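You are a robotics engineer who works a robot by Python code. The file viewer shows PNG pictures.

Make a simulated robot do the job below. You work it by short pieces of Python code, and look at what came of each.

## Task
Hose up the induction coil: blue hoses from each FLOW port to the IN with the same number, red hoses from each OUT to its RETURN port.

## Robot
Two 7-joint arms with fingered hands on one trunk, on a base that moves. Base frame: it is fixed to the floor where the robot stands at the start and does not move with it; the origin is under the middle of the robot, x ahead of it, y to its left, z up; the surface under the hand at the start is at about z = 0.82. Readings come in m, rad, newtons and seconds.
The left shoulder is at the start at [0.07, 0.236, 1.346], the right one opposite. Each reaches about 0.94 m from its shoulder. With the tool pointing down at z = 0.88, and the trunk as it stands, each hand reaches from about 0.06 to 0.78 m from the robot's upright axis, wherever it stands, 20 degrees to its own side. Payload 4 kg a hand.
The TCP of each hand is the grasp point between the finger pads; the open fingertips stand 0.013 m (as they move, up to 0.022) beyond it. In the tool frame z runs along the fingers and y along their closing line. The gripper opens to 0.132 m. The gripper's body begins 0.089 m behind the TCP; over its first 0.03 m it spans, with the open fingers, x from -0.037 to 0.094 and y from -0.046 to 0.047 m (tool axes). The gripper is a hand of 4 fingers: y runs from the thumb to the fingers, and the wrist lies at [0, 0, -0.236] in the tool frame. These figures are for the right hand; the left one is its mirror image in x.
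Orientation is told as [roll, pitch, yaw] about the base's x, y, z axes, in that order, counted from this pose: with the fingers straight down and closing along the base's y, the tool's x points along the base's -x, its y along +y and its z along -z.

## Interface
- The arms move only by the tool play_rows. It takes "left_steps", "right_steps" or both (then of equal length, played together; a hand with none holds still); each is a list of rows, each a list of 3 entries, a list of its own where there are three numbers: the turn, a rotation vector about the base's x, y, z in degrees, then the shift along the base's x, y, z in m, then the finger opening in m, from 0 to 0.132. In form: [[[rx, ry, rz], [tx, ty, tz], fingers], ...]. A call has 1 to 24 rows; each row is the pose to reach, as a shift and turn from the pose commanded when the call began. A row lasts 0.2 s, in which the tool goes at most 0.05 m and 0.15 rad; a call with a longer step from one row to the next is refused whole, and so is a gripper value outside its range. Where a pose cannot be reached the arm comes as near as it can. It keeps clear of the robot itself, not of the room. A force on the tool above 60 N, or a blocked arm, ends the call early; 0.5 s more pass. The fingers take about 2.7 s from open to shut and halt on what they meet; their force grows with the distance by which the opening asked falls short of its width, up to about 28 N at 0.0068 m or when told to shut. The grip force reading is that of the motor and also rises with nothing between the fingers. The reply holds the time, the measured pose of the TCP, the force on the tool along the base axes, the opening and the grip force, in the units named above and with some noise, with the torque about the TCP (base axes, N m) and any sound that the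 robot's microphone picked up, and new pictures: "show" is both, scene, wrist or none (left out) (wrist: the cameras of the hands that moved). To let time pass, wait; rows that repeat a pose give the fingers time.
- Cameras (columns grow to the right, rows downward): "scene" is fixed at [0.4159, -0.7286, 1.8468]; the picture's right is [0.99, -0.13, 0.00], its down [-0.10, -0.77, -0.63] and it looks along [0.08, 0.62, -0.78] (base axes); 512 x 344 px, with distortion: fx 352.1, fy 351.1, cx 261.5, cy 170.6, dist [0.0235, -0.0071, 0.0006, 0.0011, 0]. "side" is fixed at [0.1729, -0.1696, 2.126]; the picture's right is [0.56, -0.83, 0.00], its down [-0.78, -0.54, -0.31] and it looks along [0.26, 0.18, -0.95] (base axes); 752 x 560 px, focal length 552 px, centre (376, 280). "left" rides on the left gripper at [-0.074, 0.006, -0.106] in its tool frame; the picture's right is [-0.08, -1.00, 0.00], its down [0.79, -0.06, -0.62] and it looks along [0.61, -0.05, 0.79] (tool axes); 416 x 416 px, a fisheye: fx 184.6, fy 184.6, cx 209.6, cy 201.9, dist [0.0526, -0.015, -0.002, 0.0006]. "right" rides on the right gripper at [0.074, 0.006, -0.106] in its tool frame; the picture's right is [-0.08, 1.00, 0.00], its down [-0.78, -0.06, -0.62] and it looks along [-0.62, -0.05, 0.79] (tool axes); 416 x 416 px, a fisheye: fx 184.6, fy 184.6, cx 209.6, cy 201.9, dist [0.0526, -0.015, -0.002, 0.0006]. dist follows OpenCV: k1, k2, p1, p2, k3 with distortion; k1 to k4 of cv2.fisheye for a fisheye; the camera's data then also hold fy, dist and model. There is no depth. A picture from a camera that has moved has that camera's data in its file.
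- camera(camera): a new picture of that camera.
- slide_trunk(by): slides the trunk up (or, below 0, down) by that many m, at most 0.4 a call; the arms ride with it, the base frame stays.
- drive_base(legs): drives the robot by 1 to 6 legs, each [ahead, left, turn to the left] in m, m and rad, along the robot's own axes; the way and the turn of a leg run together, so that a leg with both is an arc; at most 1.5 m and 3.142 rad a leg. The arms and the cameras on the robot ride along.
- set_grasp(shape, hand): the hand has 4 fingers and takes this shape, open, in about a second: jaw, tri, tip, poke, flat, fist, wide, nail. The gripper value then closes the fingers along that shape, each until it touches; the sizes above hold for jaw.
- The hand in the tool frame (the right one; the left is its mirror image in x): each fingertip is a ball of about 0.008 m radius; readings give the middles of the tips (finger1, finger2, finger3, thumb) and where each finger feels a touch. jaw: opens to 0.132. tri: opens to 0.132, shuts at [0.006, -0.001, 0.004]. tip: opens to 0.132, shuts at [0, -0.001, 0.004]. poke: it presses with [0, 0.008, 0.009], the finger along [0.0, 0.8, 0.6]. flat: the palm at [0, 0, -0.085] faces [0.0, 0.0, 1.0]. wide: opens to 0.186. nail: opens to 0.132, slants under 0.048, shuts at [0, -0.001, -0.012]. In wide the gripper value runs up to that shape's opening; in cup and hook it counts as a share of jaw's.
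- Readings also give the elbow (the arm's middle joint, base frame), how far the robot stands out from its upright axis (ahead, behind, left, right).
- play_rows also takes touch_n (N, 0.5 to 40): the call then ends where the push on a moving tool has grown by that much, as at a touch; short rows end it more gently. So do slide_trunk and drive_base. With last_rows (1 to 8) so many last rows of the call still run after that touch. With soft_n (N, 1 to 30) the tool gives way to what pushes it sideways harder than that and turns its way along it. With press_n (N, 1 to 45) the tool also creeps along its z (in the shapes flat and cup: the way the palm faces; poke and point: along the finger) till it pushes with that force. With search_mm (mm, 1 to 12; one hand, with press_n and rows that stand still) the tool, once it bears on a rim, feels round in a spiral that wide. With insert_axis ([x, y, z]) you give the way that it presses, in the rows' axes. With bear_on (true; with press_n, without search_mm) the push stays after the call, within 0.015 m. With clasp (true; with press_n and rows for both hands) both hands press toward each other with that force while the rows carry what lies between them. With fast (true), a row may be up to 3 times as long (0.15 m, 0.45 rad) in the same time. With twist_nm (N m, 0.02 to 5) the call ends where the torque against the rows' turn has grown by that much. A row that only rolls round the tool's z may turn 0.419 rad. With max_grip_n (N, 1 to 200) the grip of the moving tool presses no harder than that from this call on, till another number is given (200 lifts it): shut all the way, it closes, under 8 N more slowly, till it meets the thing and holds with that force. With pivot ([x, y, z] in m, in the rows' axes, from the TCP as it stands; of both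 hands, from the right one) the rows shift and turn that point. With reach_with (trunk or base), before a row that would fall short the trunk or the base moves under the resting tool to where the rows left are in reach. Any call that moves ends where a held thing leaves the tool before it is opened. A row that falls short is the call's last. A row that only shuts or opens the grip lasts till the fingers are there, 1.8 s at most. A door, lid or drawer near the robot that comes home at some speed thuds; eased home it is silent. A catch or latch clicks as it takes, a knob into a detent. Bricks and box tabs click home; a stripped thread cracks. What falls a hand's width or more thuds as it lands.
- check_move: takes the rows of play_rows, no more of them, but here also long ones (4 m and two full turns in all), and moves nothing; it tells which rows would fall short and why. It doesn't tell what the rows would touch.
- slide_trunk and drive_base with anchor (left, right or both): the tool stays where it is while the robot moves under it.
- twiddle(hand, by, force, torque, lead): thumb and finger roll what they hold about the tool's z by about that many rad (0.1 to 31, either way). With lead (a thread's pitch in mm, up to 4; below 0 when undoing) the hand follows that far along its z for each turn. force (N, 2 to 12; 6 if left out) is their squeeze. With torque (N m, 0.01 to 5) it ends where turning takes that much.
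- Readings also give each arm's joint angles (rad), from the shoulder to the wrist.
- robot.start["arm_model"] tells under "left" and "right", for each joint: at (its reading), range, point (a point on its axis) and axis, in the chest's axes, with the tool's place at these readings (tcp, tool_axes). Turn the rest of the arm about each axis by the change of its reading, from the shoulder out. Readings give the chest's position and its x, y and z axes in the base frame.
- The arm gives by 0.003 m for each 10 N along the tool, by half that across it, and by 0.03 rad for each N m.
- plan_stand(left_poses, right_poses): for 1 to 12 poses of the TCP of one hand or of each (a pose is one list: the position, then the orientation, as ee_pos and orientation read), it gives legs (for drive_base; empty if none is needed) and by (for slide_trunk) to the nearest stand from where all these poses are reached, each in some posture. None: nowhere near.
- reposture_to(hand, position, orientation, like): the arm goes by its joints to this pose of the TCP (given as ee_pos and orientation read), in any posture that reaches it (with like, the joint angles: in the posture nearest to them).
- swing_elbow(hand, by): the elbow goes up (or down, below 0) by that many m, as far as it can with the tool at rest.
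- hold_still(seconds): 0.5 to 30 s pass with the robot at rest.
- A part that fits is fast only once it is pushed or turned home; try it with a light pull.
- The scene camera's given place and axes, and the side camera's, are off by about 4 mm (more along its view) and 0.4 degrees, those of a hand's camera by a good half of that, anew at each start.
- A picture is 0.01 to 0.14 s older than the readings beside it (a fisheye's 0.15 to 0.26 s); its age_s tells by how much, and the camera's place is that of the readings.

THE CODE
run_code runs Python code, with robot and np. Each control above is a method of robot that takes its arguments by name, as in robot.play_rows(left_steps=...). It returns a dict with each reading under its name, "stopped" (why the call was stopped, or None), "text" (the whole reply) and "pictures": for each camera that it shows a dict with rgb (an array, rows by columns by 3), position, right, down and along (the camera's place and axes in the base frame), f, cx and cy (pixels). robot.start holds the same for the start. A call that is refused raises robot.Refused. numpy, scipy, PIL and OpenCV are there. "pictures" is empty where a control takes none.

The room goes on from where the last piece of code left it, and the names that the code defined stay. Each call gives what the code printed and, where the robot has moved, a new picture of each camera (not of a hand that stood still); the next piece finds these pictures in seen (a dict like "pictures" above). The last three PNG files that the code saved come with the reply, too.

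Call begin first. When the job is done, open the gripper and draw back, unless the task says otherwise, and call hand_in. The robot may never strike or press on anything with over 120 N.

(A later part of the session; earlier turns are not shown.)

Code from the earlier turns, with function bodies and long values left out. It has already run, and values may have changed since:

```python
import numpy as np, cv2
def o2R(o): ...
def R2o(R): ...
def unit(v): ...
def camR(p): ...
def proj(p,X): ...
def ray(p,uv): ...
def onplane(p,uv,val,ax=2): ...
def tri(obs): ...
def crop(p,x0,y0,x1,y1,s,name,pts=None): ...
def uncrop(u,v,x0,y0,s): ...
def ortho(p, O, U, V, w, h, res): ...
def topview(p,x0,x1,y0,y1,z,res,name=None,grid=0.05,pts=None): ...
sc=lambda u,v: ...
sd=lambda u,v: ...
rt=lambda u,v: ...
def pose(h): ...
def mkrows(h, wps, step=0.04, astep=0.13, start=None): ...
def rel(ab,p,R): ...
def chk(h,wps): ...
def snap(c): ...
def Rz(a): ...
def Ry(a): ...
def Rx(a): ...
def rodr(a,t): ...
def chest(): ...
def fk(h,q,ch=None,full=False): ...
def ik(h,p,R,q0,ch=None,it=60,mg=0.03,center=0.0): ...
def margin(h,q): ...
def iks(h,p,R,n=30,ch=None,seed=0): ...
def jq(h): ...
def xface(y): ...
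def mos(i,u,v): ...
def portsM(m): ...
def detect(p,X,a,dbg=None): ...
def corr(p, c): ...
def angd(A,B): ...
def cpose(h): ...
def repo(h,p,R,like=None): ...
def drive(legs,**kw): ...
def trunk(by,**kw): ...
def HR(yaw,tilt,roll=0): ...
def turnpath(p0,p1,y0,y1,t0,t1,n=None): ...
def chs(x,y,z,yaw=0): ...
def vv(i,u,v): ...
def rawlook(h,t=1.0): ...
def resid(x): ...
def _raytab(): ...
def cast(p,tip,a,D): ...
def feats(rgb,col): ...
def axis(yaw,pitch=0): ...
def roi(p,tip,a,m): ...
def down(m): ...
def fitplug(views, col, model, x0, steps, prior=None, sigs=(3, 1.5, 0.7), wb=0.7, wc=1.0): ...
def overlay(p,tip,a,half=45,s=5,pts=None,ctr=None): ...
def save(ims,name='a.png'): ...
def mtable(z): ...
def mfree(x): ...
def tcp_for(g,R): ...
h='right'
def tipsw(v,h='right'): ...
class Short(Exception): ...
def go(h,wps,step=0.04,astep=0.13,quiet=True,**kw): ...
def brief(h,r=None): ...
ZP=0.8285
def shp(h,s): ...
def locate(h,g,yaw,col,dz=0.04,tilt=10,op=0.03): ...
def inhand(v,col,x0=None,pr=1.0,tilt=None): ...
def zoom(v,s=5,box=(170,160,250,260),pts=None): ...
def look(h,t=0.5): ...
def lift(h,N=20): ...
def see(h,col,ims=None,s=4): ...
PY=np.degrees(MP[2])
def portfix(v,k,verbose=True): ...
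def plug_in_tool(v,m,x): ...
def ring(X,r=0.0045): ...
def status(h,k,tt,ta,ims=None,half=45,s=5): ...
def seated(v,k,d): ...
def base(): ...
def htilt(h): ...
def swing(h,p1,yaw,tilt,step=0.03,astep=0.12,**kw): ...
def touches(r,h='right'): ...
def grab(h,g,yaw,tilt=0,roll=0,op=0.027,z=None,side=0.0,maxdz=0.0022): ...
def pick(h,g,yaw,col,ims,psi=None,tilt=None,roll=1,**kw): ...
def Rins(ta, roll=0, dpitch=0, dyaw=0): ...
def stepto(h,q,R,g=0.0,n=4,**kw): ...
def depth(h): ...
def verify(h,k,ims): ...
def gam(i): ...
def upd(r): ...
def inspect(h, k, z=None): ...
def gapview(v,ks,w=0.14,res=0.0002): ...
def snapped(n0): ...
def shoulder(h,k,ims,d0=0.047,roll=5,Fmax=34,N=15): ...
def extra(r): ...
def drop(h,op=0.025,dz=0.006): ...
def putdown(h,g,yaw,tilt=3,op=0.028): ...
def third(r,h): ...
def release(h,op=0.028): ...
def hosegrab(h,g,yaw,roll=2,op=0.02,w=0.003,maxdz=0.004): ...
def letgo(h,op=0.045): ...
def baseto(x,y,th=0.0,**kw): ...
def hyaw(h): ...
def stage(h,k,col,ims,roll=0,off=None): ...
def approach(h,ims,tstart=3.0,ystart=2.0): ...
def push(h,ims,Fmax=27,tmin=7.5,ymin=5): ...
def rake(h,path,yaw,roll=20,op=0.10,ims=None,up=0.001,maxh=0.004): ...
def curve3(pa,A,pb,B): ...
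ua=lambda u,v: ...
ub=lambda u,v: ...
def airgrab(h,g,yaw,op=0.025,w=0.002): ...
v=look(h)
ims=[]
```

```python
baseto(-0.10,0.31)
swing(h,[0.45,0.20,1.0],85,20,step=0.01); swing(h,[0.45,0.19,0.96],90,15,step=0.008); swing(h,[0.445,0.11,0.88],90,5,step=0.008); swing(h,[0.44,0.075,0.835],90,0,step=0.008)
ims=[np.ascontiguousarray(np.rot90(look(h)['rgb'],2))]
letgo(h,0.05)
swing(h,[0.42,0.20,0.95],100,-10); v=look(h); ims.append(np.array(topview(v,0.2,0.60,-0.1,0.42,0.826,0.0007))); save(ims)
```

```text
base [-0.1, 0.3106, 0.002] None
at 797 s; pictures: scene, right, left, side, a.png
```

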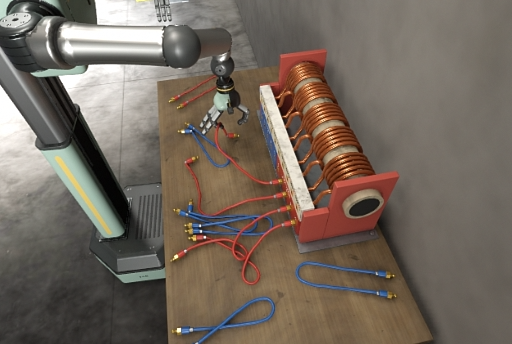

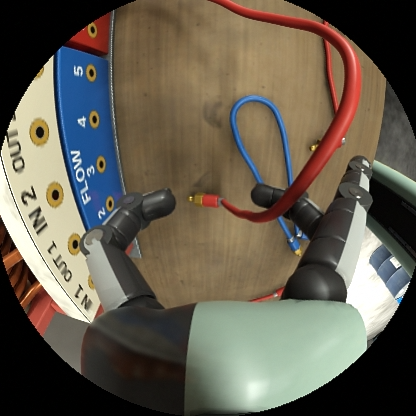

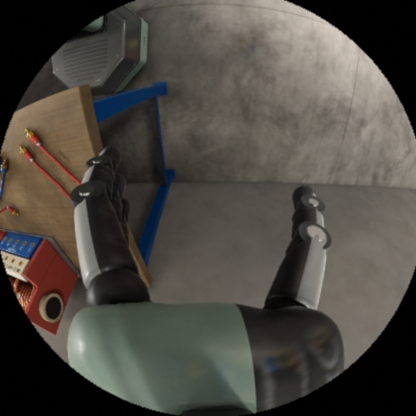

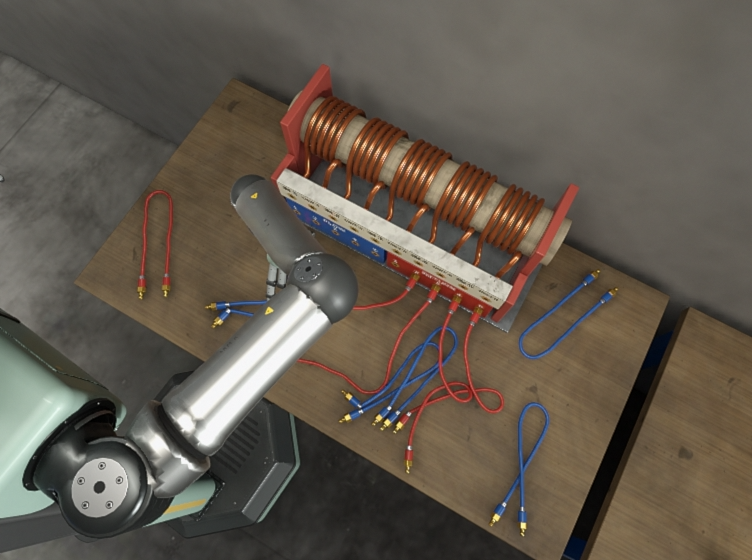

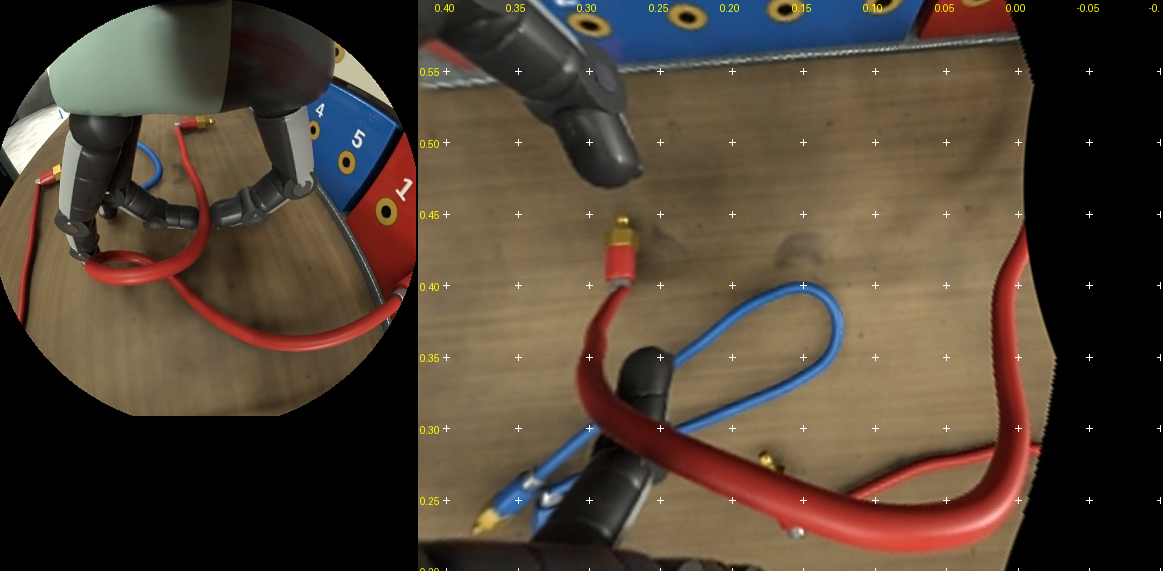

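```python
def letgo(h,op=0.10):
    go(h,[(None,None,op)]*4); p,R=cpose(h); go(h,[(p+[0,0,0.07],R,None)],step=0.015)
swing(h,[0.41,0.19,0.89],100,0,step=0.015); letgo(h,0.12)
swing(h,[0.42,0.24,0.97],100,-10); v=look(h); save([np.array(topview(v,0.2,0.60,-0.1,0.45,0.826,0.0007))])
```

```text
at 805 s; pictures: scene, right, side, a.png
```

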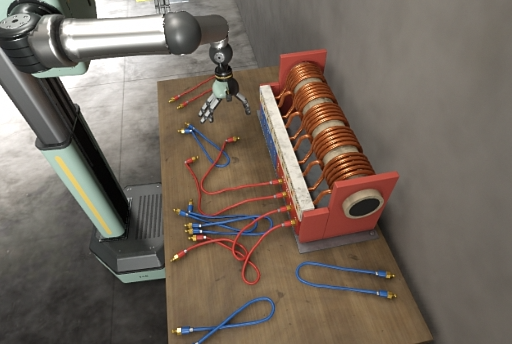

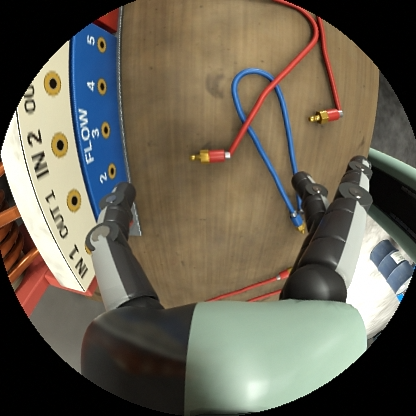

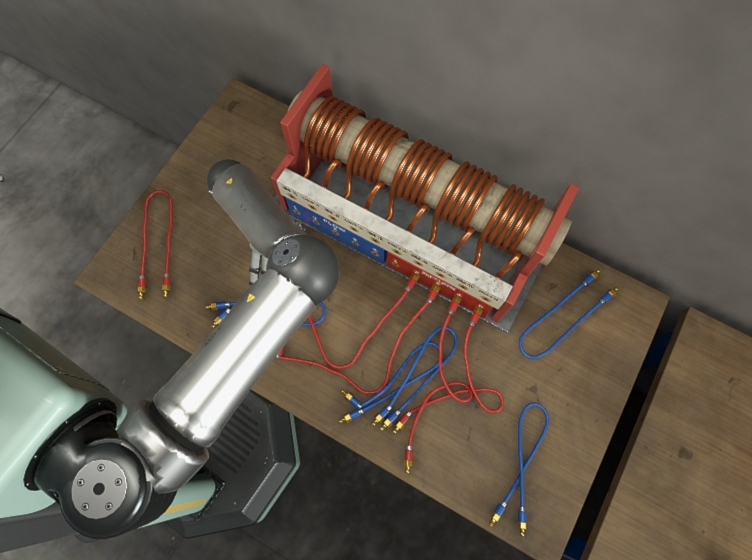

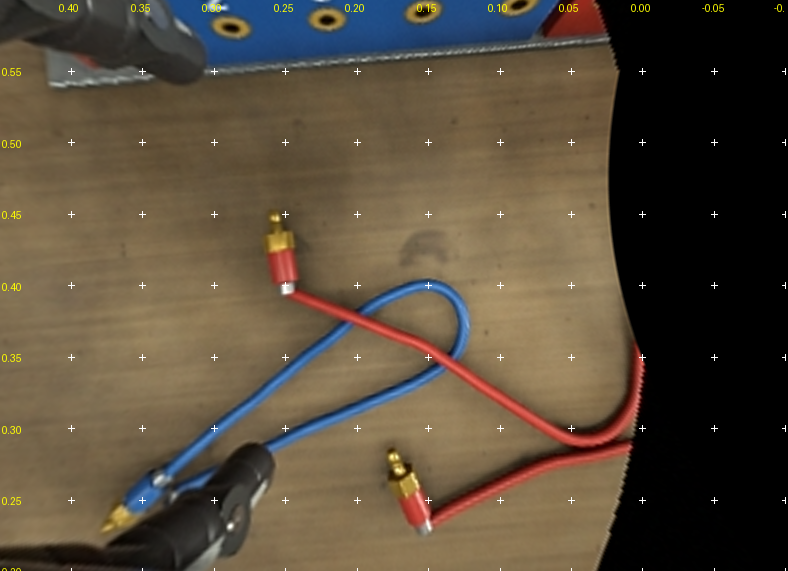

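```python
swing(h,[0.30,0.13,0.99],170,0)
baseto(-0.17,0.39,0.6); brief(h)
ims=[]
try:
    swing(h,[0.25,0.50,0.93],215,0); v=look(h); ims.append(np.array(topview(v,0.12,0.36,0.40,0.66,ZP,0.0008)))
    v,xa,m=pick(h,[0.231,0.497],217,'r',ims,roll=1.5,side=0.001)
finally: save(ims)
```

```text
base [-0.1701, 0.3902, 0.598] None
right t 810.5 pos [0.2633, 0.467, 0.9904] o [0.003, -0.002, -2.721] F [-0.4, -0.4, -0.1] w 0.1205 gf 0.1 q [ 1.81  0.65 -2.19  2.18 -1.07 -0.11 -1.52]
located [0.2295 0.4961] 218.2 cost 125
   >> stopped in row 10 (right hand): touch
  down at dz 0.6 ['right_touch: [-, [0.0051, 0.0159, -0.0022], -, [0.006, -0.0187, -0.0034]]']
  shut w 0.018 ['right_touch: [[0.0236, 0.1001, -0.004], [0.0002, 0.0094, -0.0125], -, [-0.0001, -0.0123, -0.0113]]']
  held w 0.0127 gf 19.8
  in hand [ 0.3 -1.9  0.2] [-2.4 -0.4] 315
at 825 s; pictures: scene, right, left, side, a.png
```

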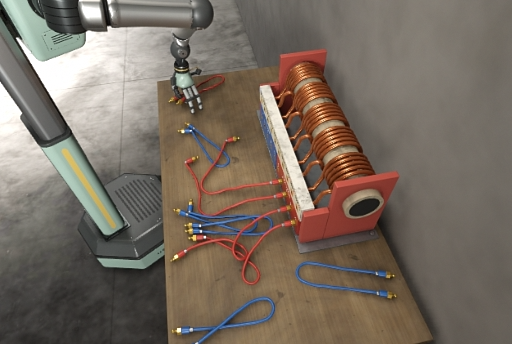

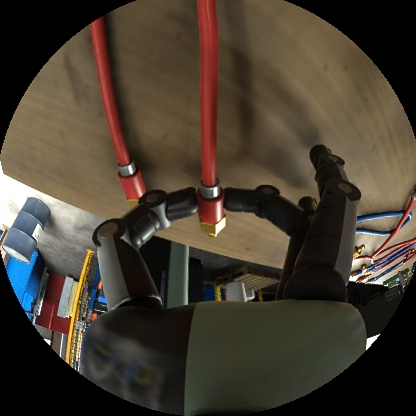

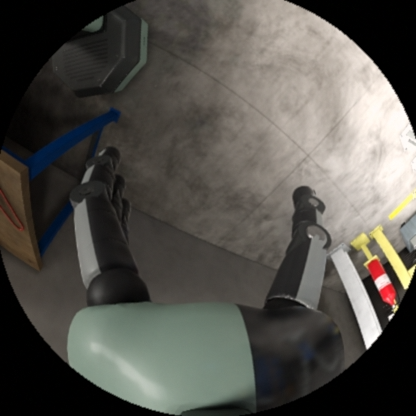

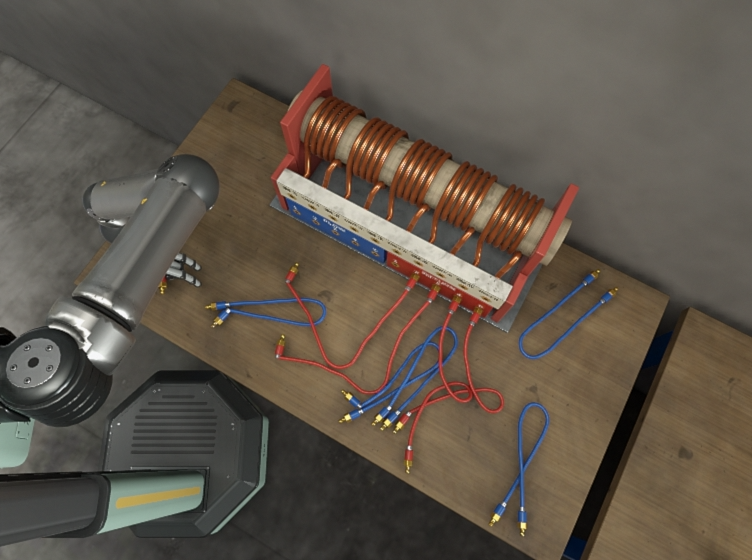

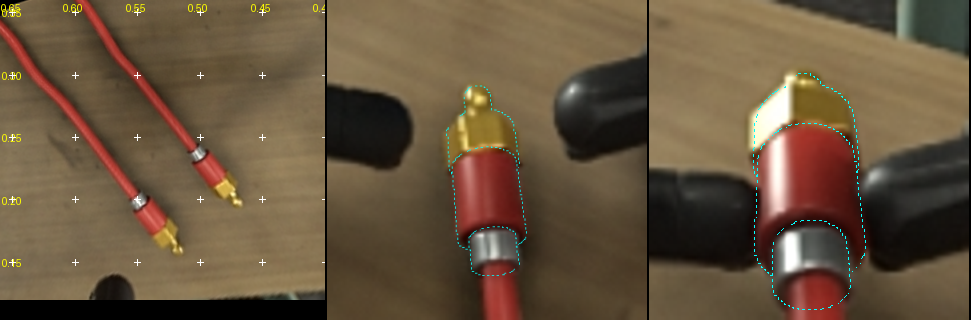

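```python
ims=[]
swing(h,[0.30,0.46,0.95],215,10,step=0.015); swing(h,[0.42,0.40,1.02],200,10,step=0.015)
swing(h,[0.43,0.38,1.04],44,10,step=0.02,astep=0.08)
ims.append(np.array(crop(snap('scene'),140,40,320,240,3,None)))
baseto(-0.10,0.25,0); brief(h); see(h,'r',ims)
save(ims)
```

```text
base [-0.0952, 0.2532, 0.005] None
right t 841.4 pos [0.3938, -0.0944, 1.0386] o [-0.005, -0.17, 0.167] F [0.3, 1.1, -0.6] w 0.0115 gf 20.0 q [ 1.68  1.18 -1.83  2.01 -1.27 -0.14  0.65]
  in hand [-2.1 -0.5  0.8] [-1.7  5.2] 330
at 842 s; pictures: scene, right, left, side, a.png
```

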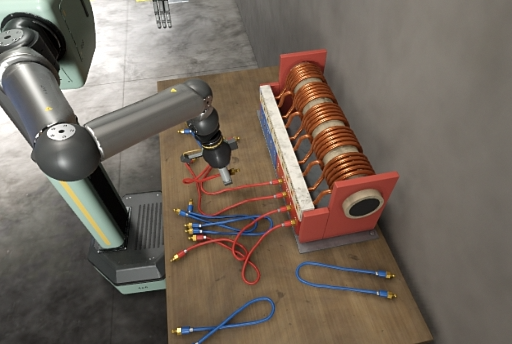

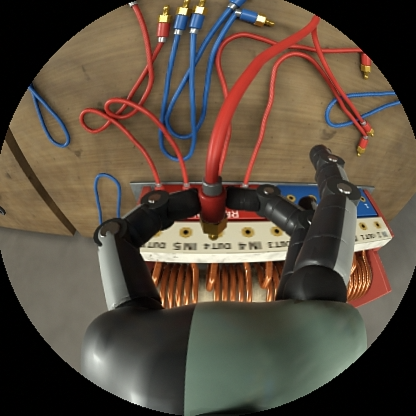

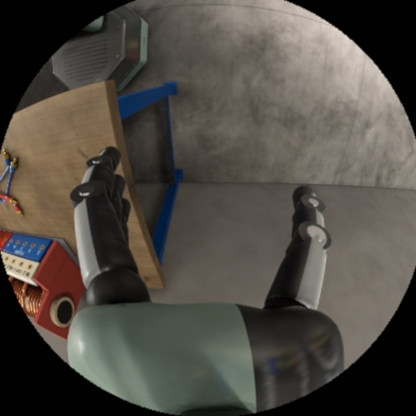

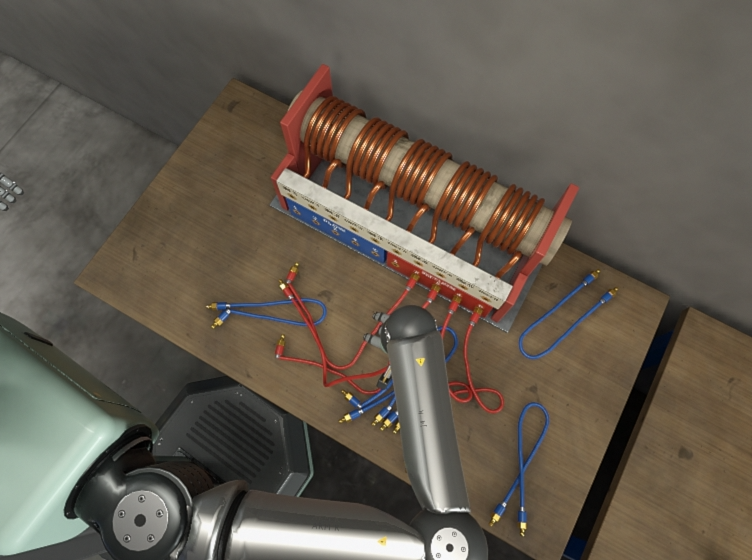

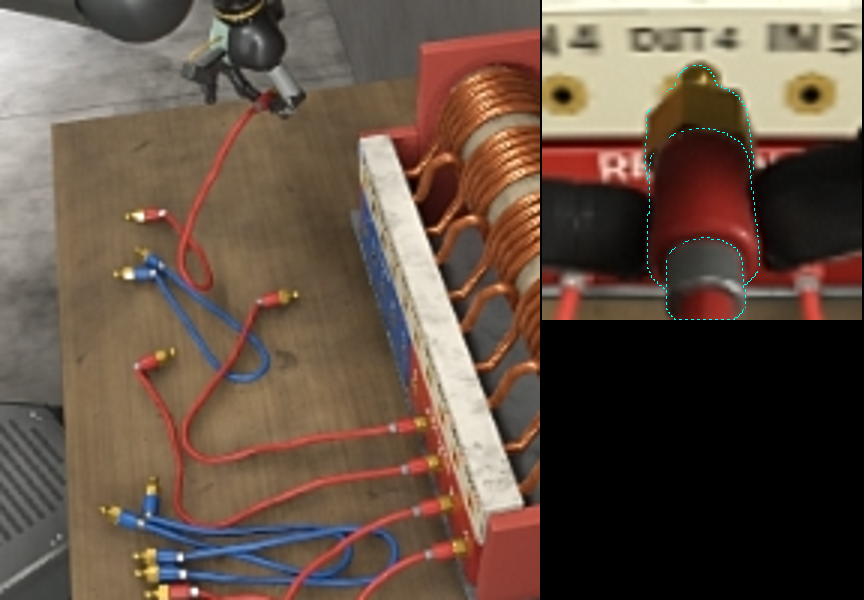

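```python
ims=[]
try:
    stage(h,5,'r',ims); approach(h,ims); ok=push(h,ims)
    if ok:
        release(h); swing(h,[0.44,0.08,0.97],PY,5); swing(h,[0.40,0.22,0.98],100,-10); v=look(h); topview(v,0.15,0.60,-0.05,0.55,0.826,0.0007,'b.png')
finally: save(ims)
```

```text
in hand [-0.9 -0.7  0.1] [-4.   1.7] 225
  hand yaw,tilt [4.7 8.3] -> [4.7 8.3]
  ports [4, 12, 17, 18] shift(n,l,z) mm [0.8 0.1 1.5] res 0.29
  tip-port (n,l,z) mm [-15.5  -0.9  -0.3] axis [ 1.     0.01  -0.002] F [-0.2  0.1 -0.7] ee-cam [-0.9  0.3 -1.1] cmd-cam [-0.2  0.7 -1.3]
  ports [2, 4, 17] shift(n,l,z) mm [-0.7 -0.4  1. ] res 0.08
  tip-port (n,l,z) mm [-5.3 -0.5 -1.1] axis [ 1.     0.009 -0.001] F [-0.2 -0.  -0.4] ee-cam [-0.1  0.7 -0.8] cmd-cam [ 1.5  1.6 -0.2]
   ## heard: snap
   -2:-0/-0/-0 1:0/0/-1 3:-1/0/-1 5:-2/-0/-1 7:-4/-1/0 9:-6/-1/0 11:-5/-2/-0 14:-6/-1/-1 16:-9/-1/0 18:-12/-2/0 20:-14/-2/0 21:-16/-1/1 23:-19/-0/1 25:-17/-1/0 T [-0.02, -0.17, 0.03] gf 27.3 3rd
  depth [17.8  0.3 -1.8] snap True
  released [-5.  -1.4 -0.4] [-1.6  3.7  1. ] 0.0294 ['right_touch: [-, -, -, [0.0011, -0.0535, -0.013]]']
at 876 s; pictures: scene, right, side, b.png, a.png
```

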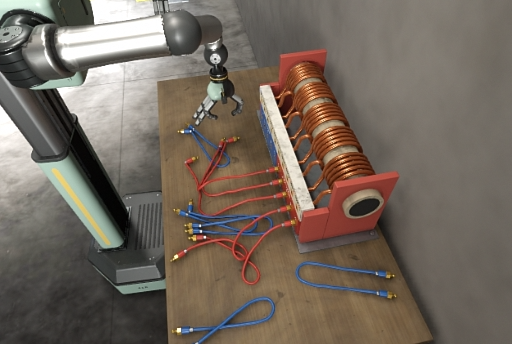

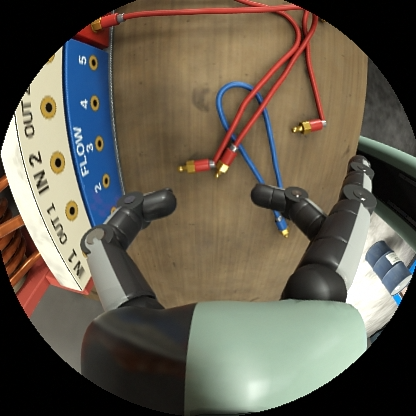

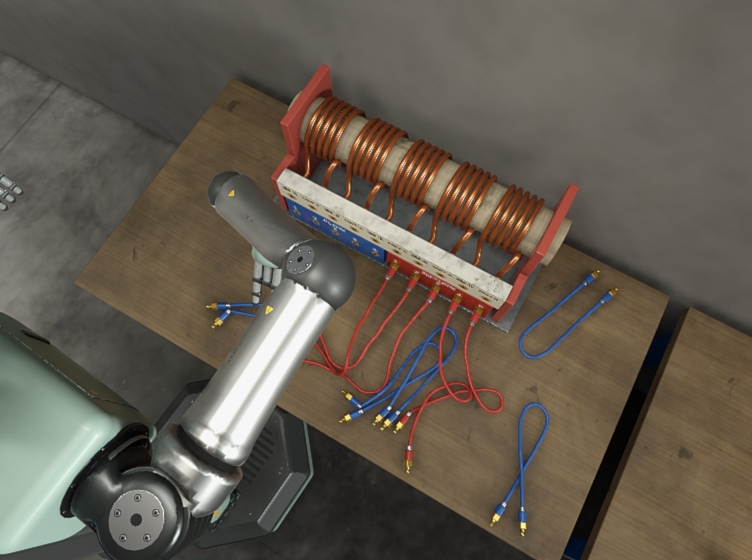

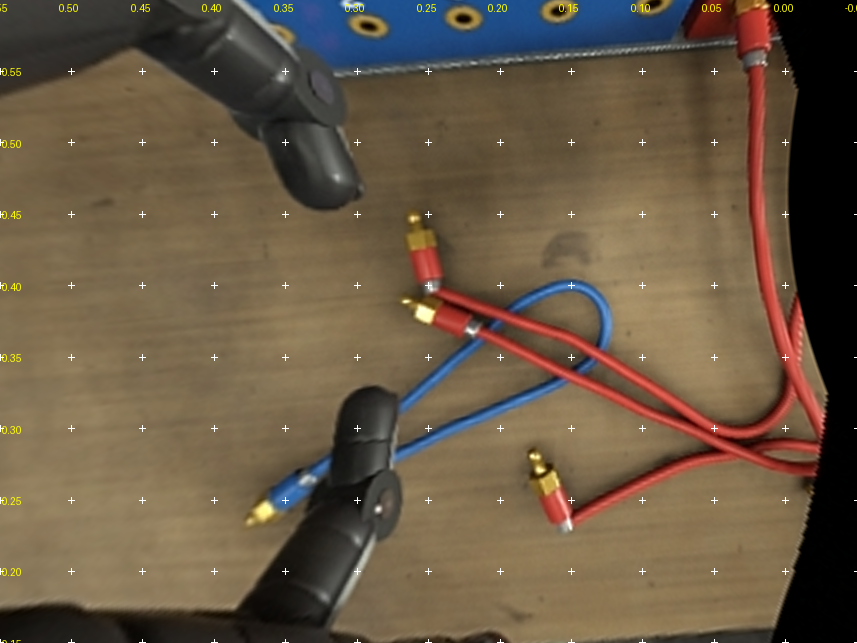

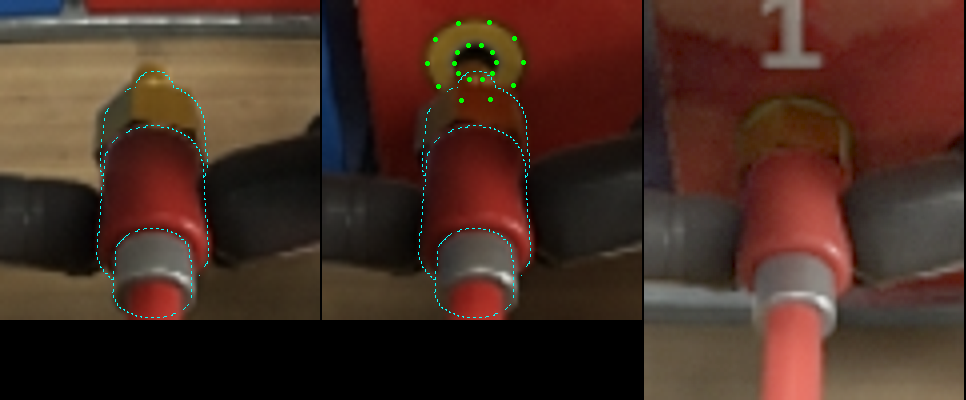

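```python
def putdown(h,g,yaw,tilt=3,ims=None):
    R=HR(yaw,tilt,2); p=tcp_for([g[0],g[1],ZP],R)
    swing(h,p+[0,0,0.04],yaw,tilt,step=0.02); go(h,[(p+[0,0,0.02],R,None)],max_grip_n=5)
    go(h,[(p+[0,0,0.002],R,None)],step=0.004,touch_n=5)
    go(h,[(None,None,0.035)]*3); p,R=cpose(h); go(h,[(p+[0,0,0.012],R,None)],step=0.006); go(h,[(None,None,0.09)]*3); go(h,[(p+[0,0,0.07],R,None)],step=0.015)
    if ims is not None: ims.append(np.ascontiguousarray(np.rot90(look(h)['rgb'],2)))
swing(h,[0.36,0.05,0.98],30,0)
baseto(-0.13,0.36,0.45)
ims=[]
try:
    GS=0.040
    v,xa,m=pick(h,[0.412,0.252],10,'r',ims,psi=0,tilt=6,roll=1.5)
    swing(h,[0.43,0.30,0.90],40,6,step=0.015); swing(h,[0.40,0.38,0.89],70,3,step=0.015,quiet=False)
    putdown(h,[0.39,0.385],70)
    swing(h,[0.38,0.33,0.98],100,-10); v=look(h); topview(v,0.15,0.60,-0.05,0.55,0.826,0.0007,'b.png')
finally: GS=0.043; save(ims)
```

```text
base [-0.1279, 0.3626, 0.45] None
located [0.4125 0.2479] 15.5 cost 180
   >> stopped in row 10 (right hand): touch
  down at dz -0.3 ['right_touch: [[0.0241, 0.1011, -0.0032], -, -, [0.0053, -0.0188, -0.0035]]']
  shut w 0.0163 ['right_touch: [[0.0238, 0.0965, -0.0015], [-0.0007, 0.0085, -0.0117], [-0.0221, 0.0893, 0.0038], [-0.0006, -0.0117, -0.0106]]']
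  held w 0.0133 gf 20.0
  in hand [ 1.5 -2.7  0.7] [ 1.3 -0.7] 299
right t 898.3 pos [0.4022, 0.3786, 0.8884] o [-0.015, -0.046, 1.224] F [0.9, -0.3, 0.0] w 0.0109 gf 19.8 q [ 1.49  0.67 -2.1   1.73 -0.96 -0.18  0.26]
   >> stopped in row 4 (right hand): touch
at 910 s; pictures: scene, right, left, side, b.png, a.png
```

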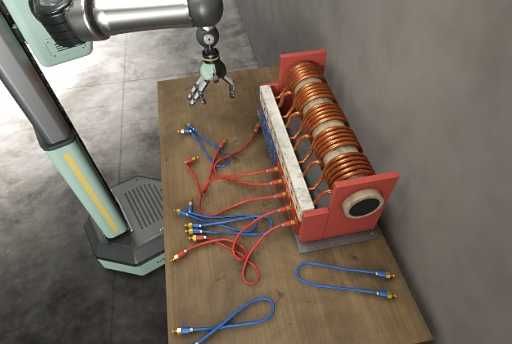

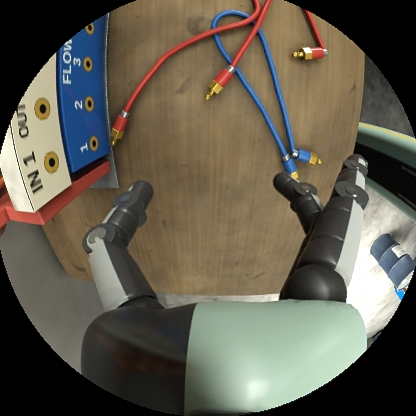

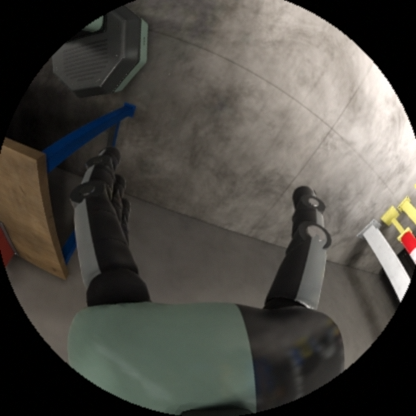

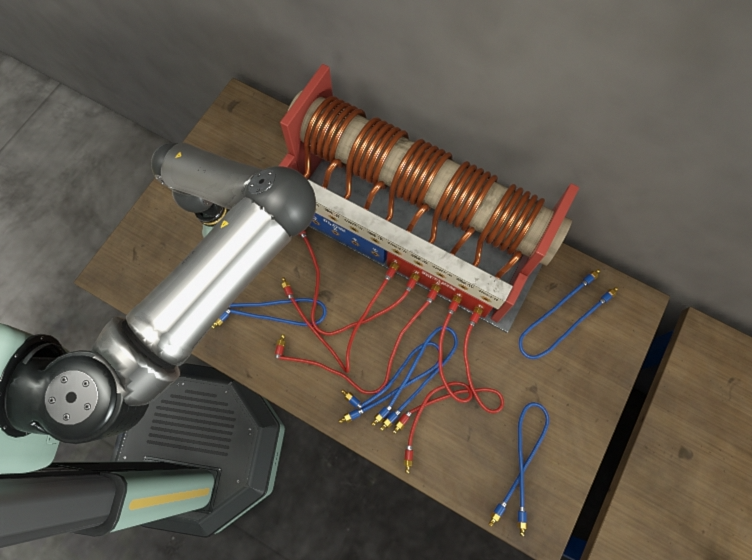

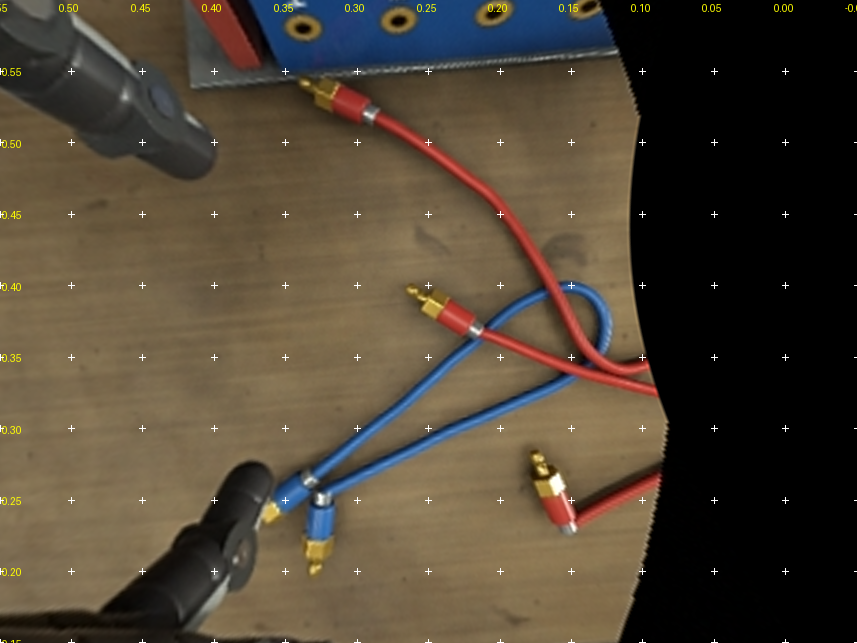

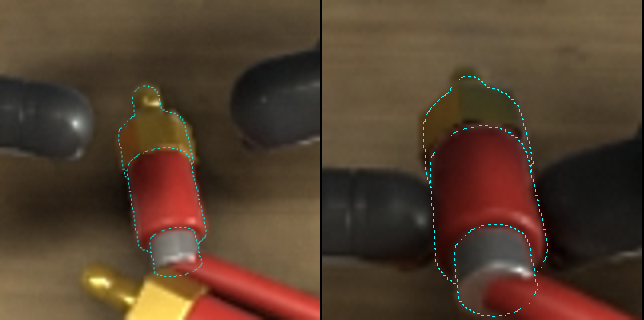

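```python
ims=[]
try:
    GS=0.031
    v,xa,m=pick(h,[0.247,0.357],128,'b',ims,psi=-16,tilt=3,roll=1.5,op=0.03)
    swing(h,[0.25,0.42,0.90],112,3,step=0.015); swing(h,[0.27,0.50,0.93],100,3,step=0.015,quiet=False)
    ims.append(np.array(crop(snap('scene'),140,40,320,240,2.5,None)))
finally: GS=0.043; save(ims)
```

```text
located [0.2524 0.349 ] 126.8 cost 126
   >> stopped in row 10 (right hand): touch
  down at dz 0.2 ['right_touch: [-, -, -, [0.002, -0.023, -0.0027]]']
  shut w 0.0178 ['right_touch: [[0.0229, 0.0962, -0.0003], [-0.0018, 0.01, -0.0115], [-0.0238, 0.0921, 0.0011], [0.0019, -0.0136, -0.0107]]']
  held w 0.0132 gf 19.9
  in hand [ 0.  -2.4  0.5] [ 7.5 15.9] 243
right t 926.1 pos [0.2698, 0.4988, 0.9303] o [-0.017, -0.055, 1.745] F [0.9, 0.2, 0.1] w 0.0113 gf 19.7 q [ 1.44  0.36 -1.92  1.87 -1.17 -0.26  0.18]
at 926 s; pictures: scene, right, side, a.png
```

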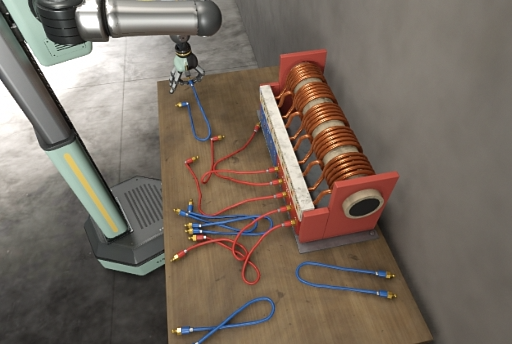

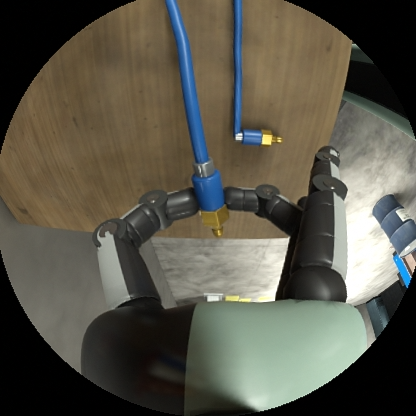

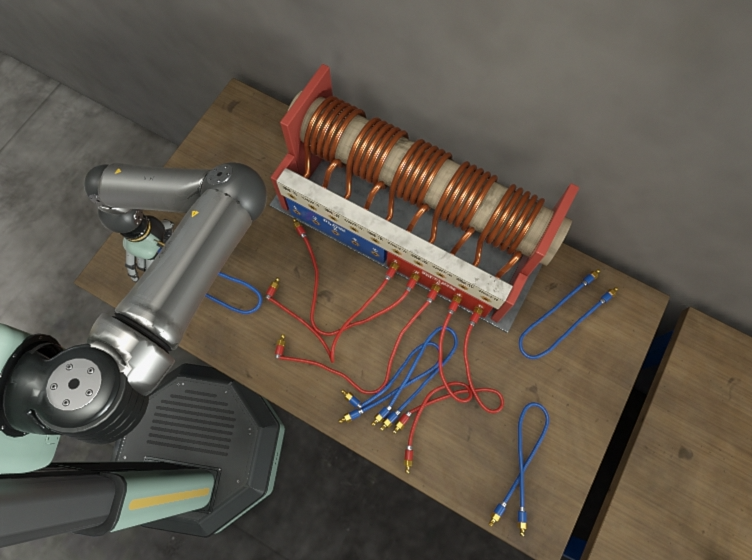

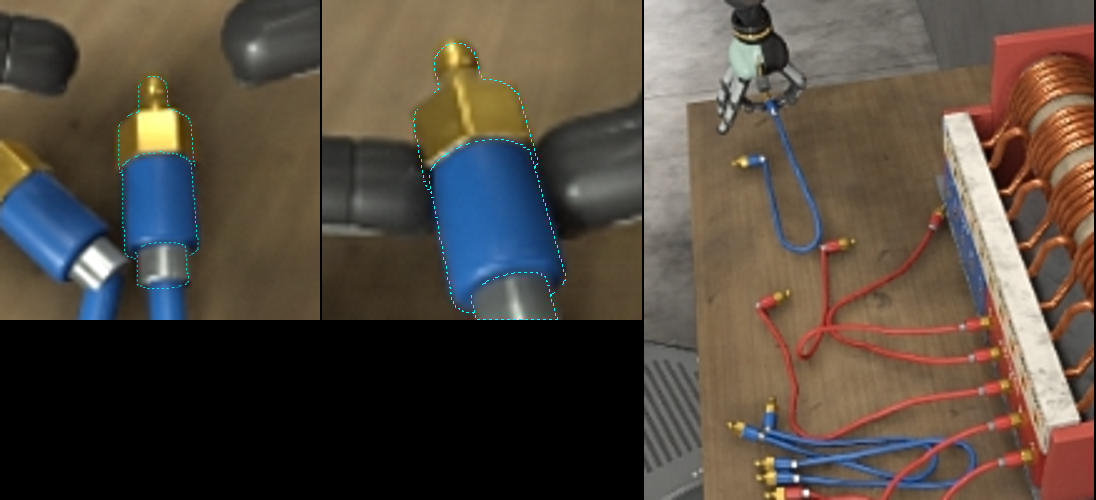

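```python
ims=[]
baseto(-0.16,0.385,0.58)
swing(h,[0.36,0.58,0.93],70,3,step=0.015); swing(h,[0.45,0.57,0.90],35,3,step=0.015,quiet=False)
putdown(h,[0.46,0.56],30,tilt=0)
swing(h,[0.38,0.50,1.0],100,-10); v=look(h); topview(v,0.12,0.65,0.15,0.75,0.826,0.0008,'b.png')
```

```text
base [-0.1603, 0.3859, 0.584] None
right t 933.0 pos [0.4503, 0.57, 0.8982] o [-0.002, -0.049, 0.61] F [0.7, -1.3, 0.6] w 0.0116 gf 20.3 q [ 1.35  0.4  -1.79  1.12 -1.16 -0.09  0.7 ]
   >> stopped in row 5 (right hand): touch
at 946 s; pictures: scene, right, left, side, b.png
```

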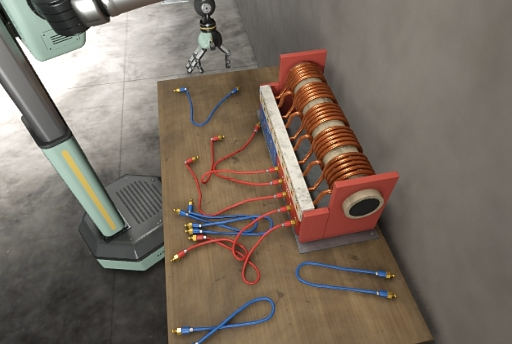

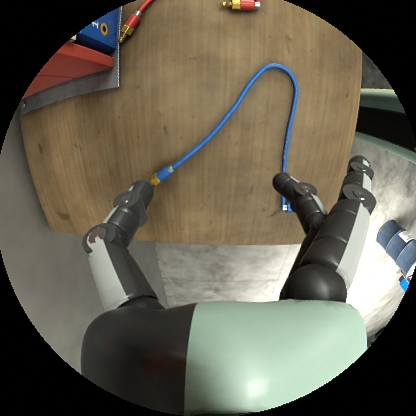

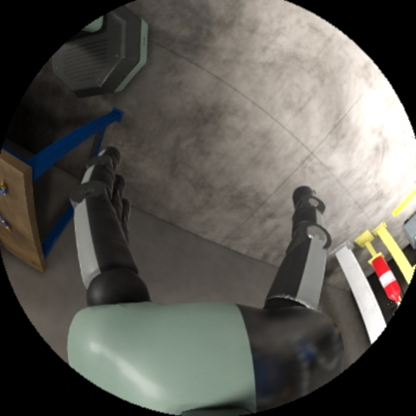

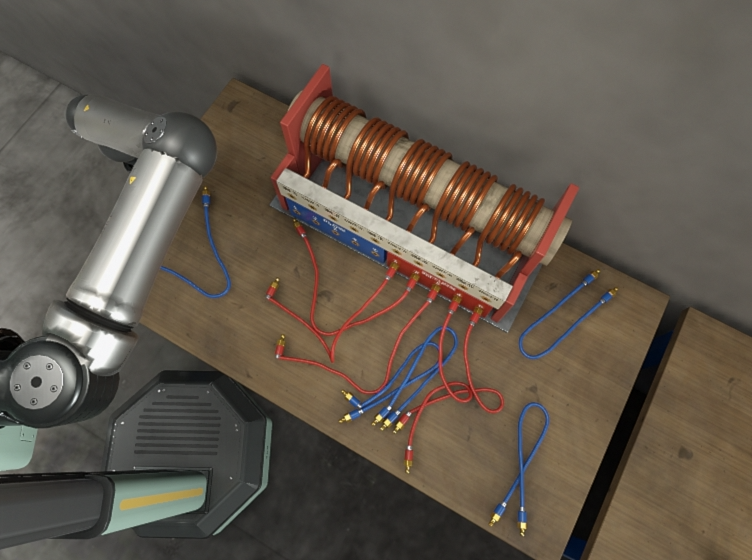

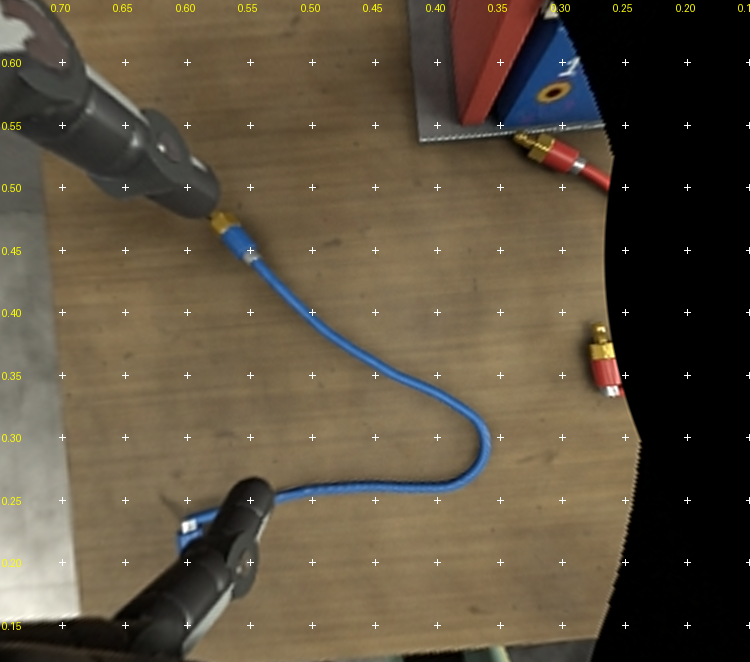

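```python
swing(h,[0.38,0.36,0.99],80,0)
baseto(-0.11,0.40,0)
swing(h,[0.46,0.24,0.93],58,-10); v=look(h); a=np.array(topview(v,0.3,0.58,0.10,0.40,0.824,0.0006)); save([a])
```

```text
base [-0.1145, 0.3957, 0.011] None
at 953 s; pictures: scene, right, left, side, a.png
```

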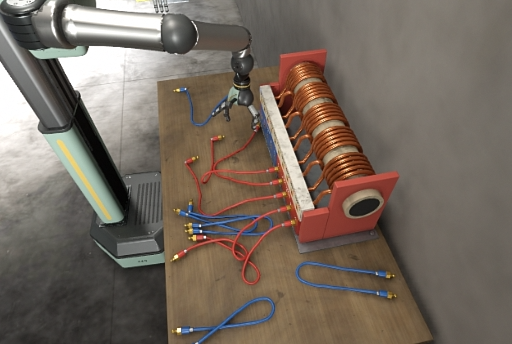

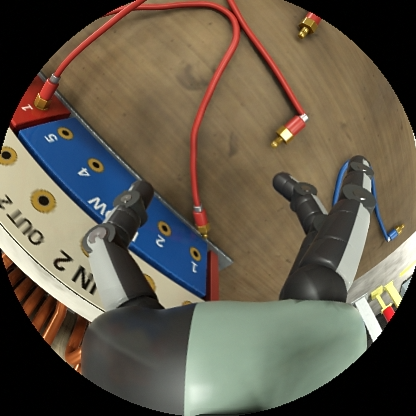

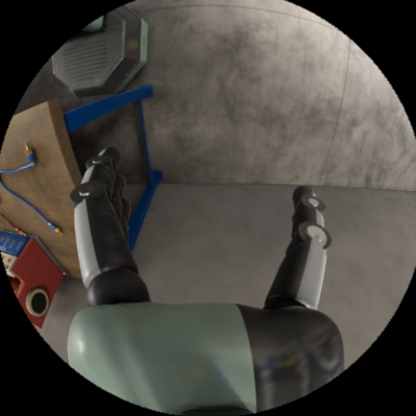

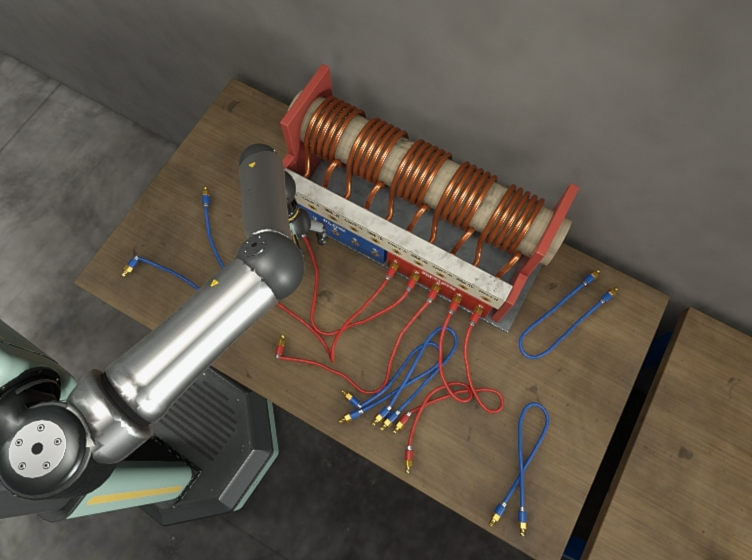

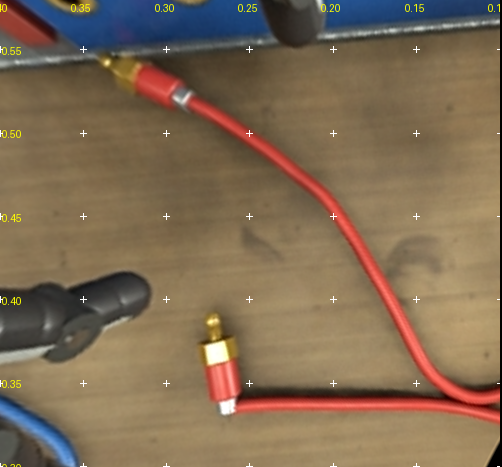

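```python
ims=list(hosegrab(h,[0.492,0.243],54,roll=3,w=0.002))
p,R=cpose(h); z=p[2]+0.015
go(h,[([p[0],p[1],z],R,None)],step=0.008)
swing(h,[0.45,0.25,z],75,0,step=0.008); swing(h,[0.405,0.275,z],100,0,step=0.008); 
ims=[ims[1],np.ascontiguousarray(np.rot90(look(h)['rgb'],2))]; save(ims)
```

```text
>> stopped in row 9 (right hand): touch
  down dz 0.9
  hose w 0.0006 5.2 ['right_touch: [[0.0231, 0.09, 0.0056], -, [-0.023, 0.0884, 0.005], [0.0003, -0.0128, -0.0029]]']
  lifted 0.0006 5.0 []
at 968 s; pictures: scene, right, side, a.png
```

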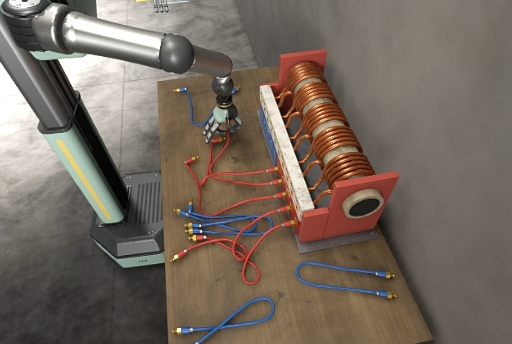

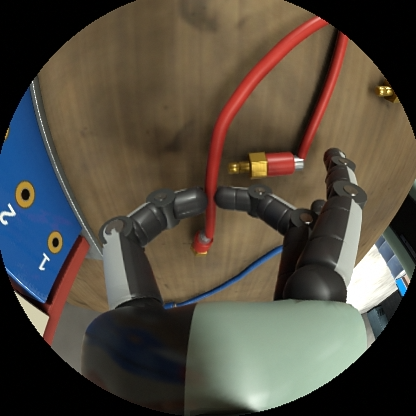

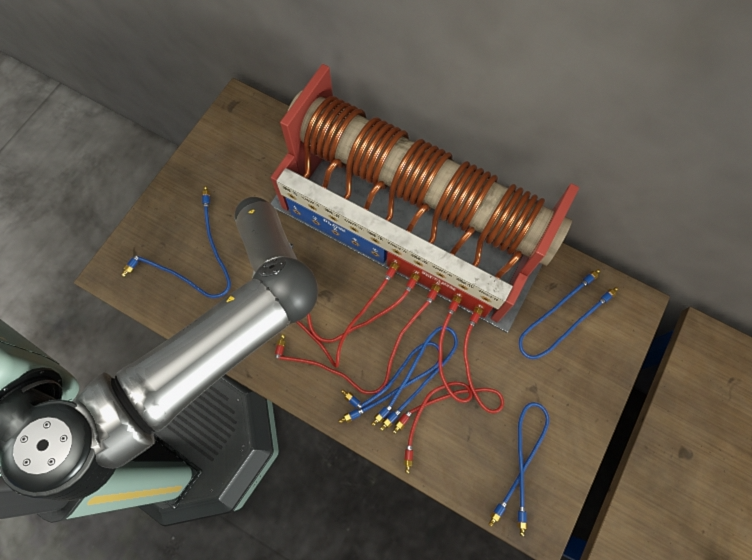

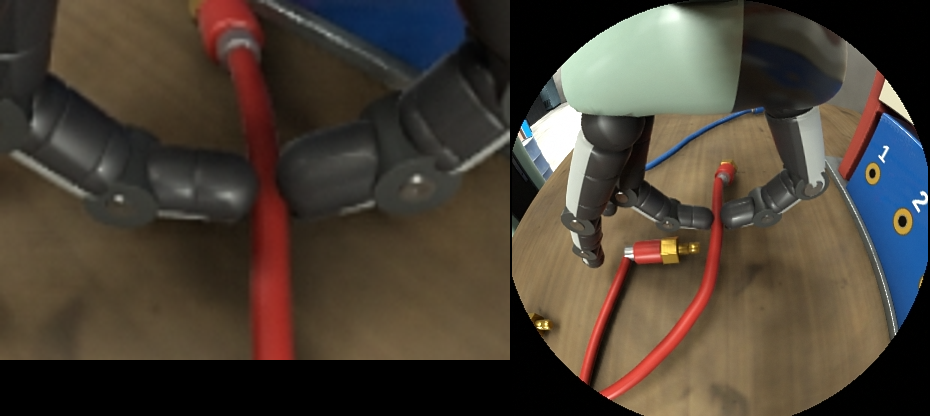

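```python
p,R=cpose(h); z=p[2]
swing(h,[0.385,0.29,z-0.008],95,0,step=0.005); swing(h,[0.362,0.33,z-0.01],90,0,step=0.005)
ims=[np.ascontiguousarray(np.rot90(look(h)['rgb'],2))]; save(ims)
```

```text
at 973 s; pictures: scene, right, side, a.png
```

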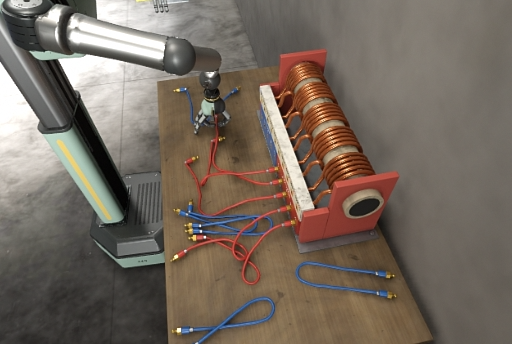

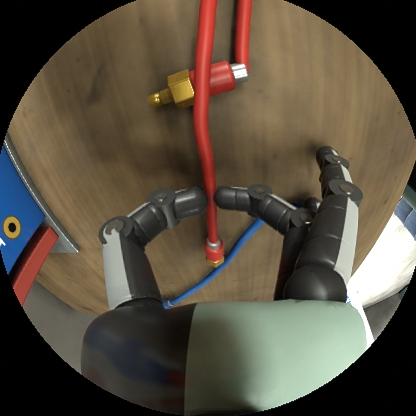

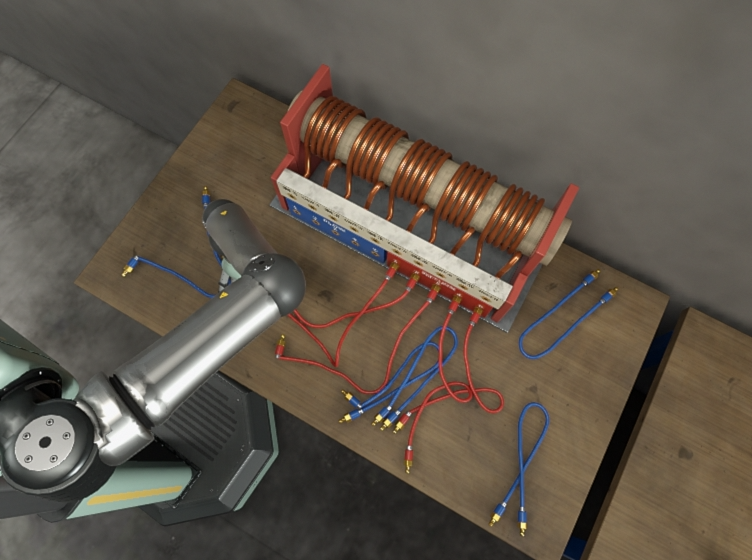

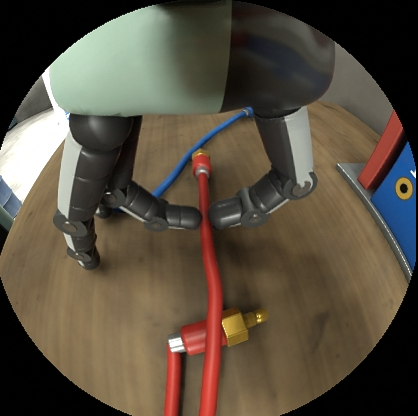

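```python
p,R=cpose(h); go(h,[(p+[-0.012,-0.01,-0.008],R,None)],step=0.004,touch_n=4); go(h,[(None,None,0.03)]*3); letgo(h,0.09)
swing(h,[0.38,0.30,0.98],100,-10); v=look(h); topview(v,0.15,0.60,-0.05,0.55,0.826,0.0008,'b.png')
```

```text
>> stopped in row 3 (right hand): the held thing left the tool; the commanded pose is now the measured one
right t 979.2 pos [0.3501, 0.3201, 0.8463] o [0.007, 0.0, 1.567] F [-0.3, -0.3, 0.0] w 0.088 gf 0.0 q [ 1.39  0.29 -2.1   1.57 -0.99 -0.17 -0.28]
Traceback (most recent call last):
  File "code84", line 2, in <module>
    p,R=cpose(h); go(h,[(p+[-0.012,-0.01,-0.008],R,None)],step=0.004,touch_n=4); go(h,[(None,None,0.03)]*3); letgo(h,0.09)
                                                                                                             ~~~~~^^^^^^^^
  File "code74", line 3, in letgo
    go(h,[(None,None,op)]*4); p,R=cpose(h); go(h,[(p+[0,0,0.07],R,None)],step=0.015)
                                            ~~^^^^^^^^^^^^^^^^^^^^^^^^^^^^^^^^^^^^^^
  File "code26", line 13, in go
    if r['stopped'] and 'touch_n' not in kw and 'press_n' not in kw: brief(h,r); raise Short(r['stopped'])
                                                                                 ^^^^^^^^^^^^^^^^^^^^^^^^^
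Short: stopped in row 3 (right hand): the held thing left the tool; the commanded pose is now the measured one
at 979 s; pictures: scene, right, side
```

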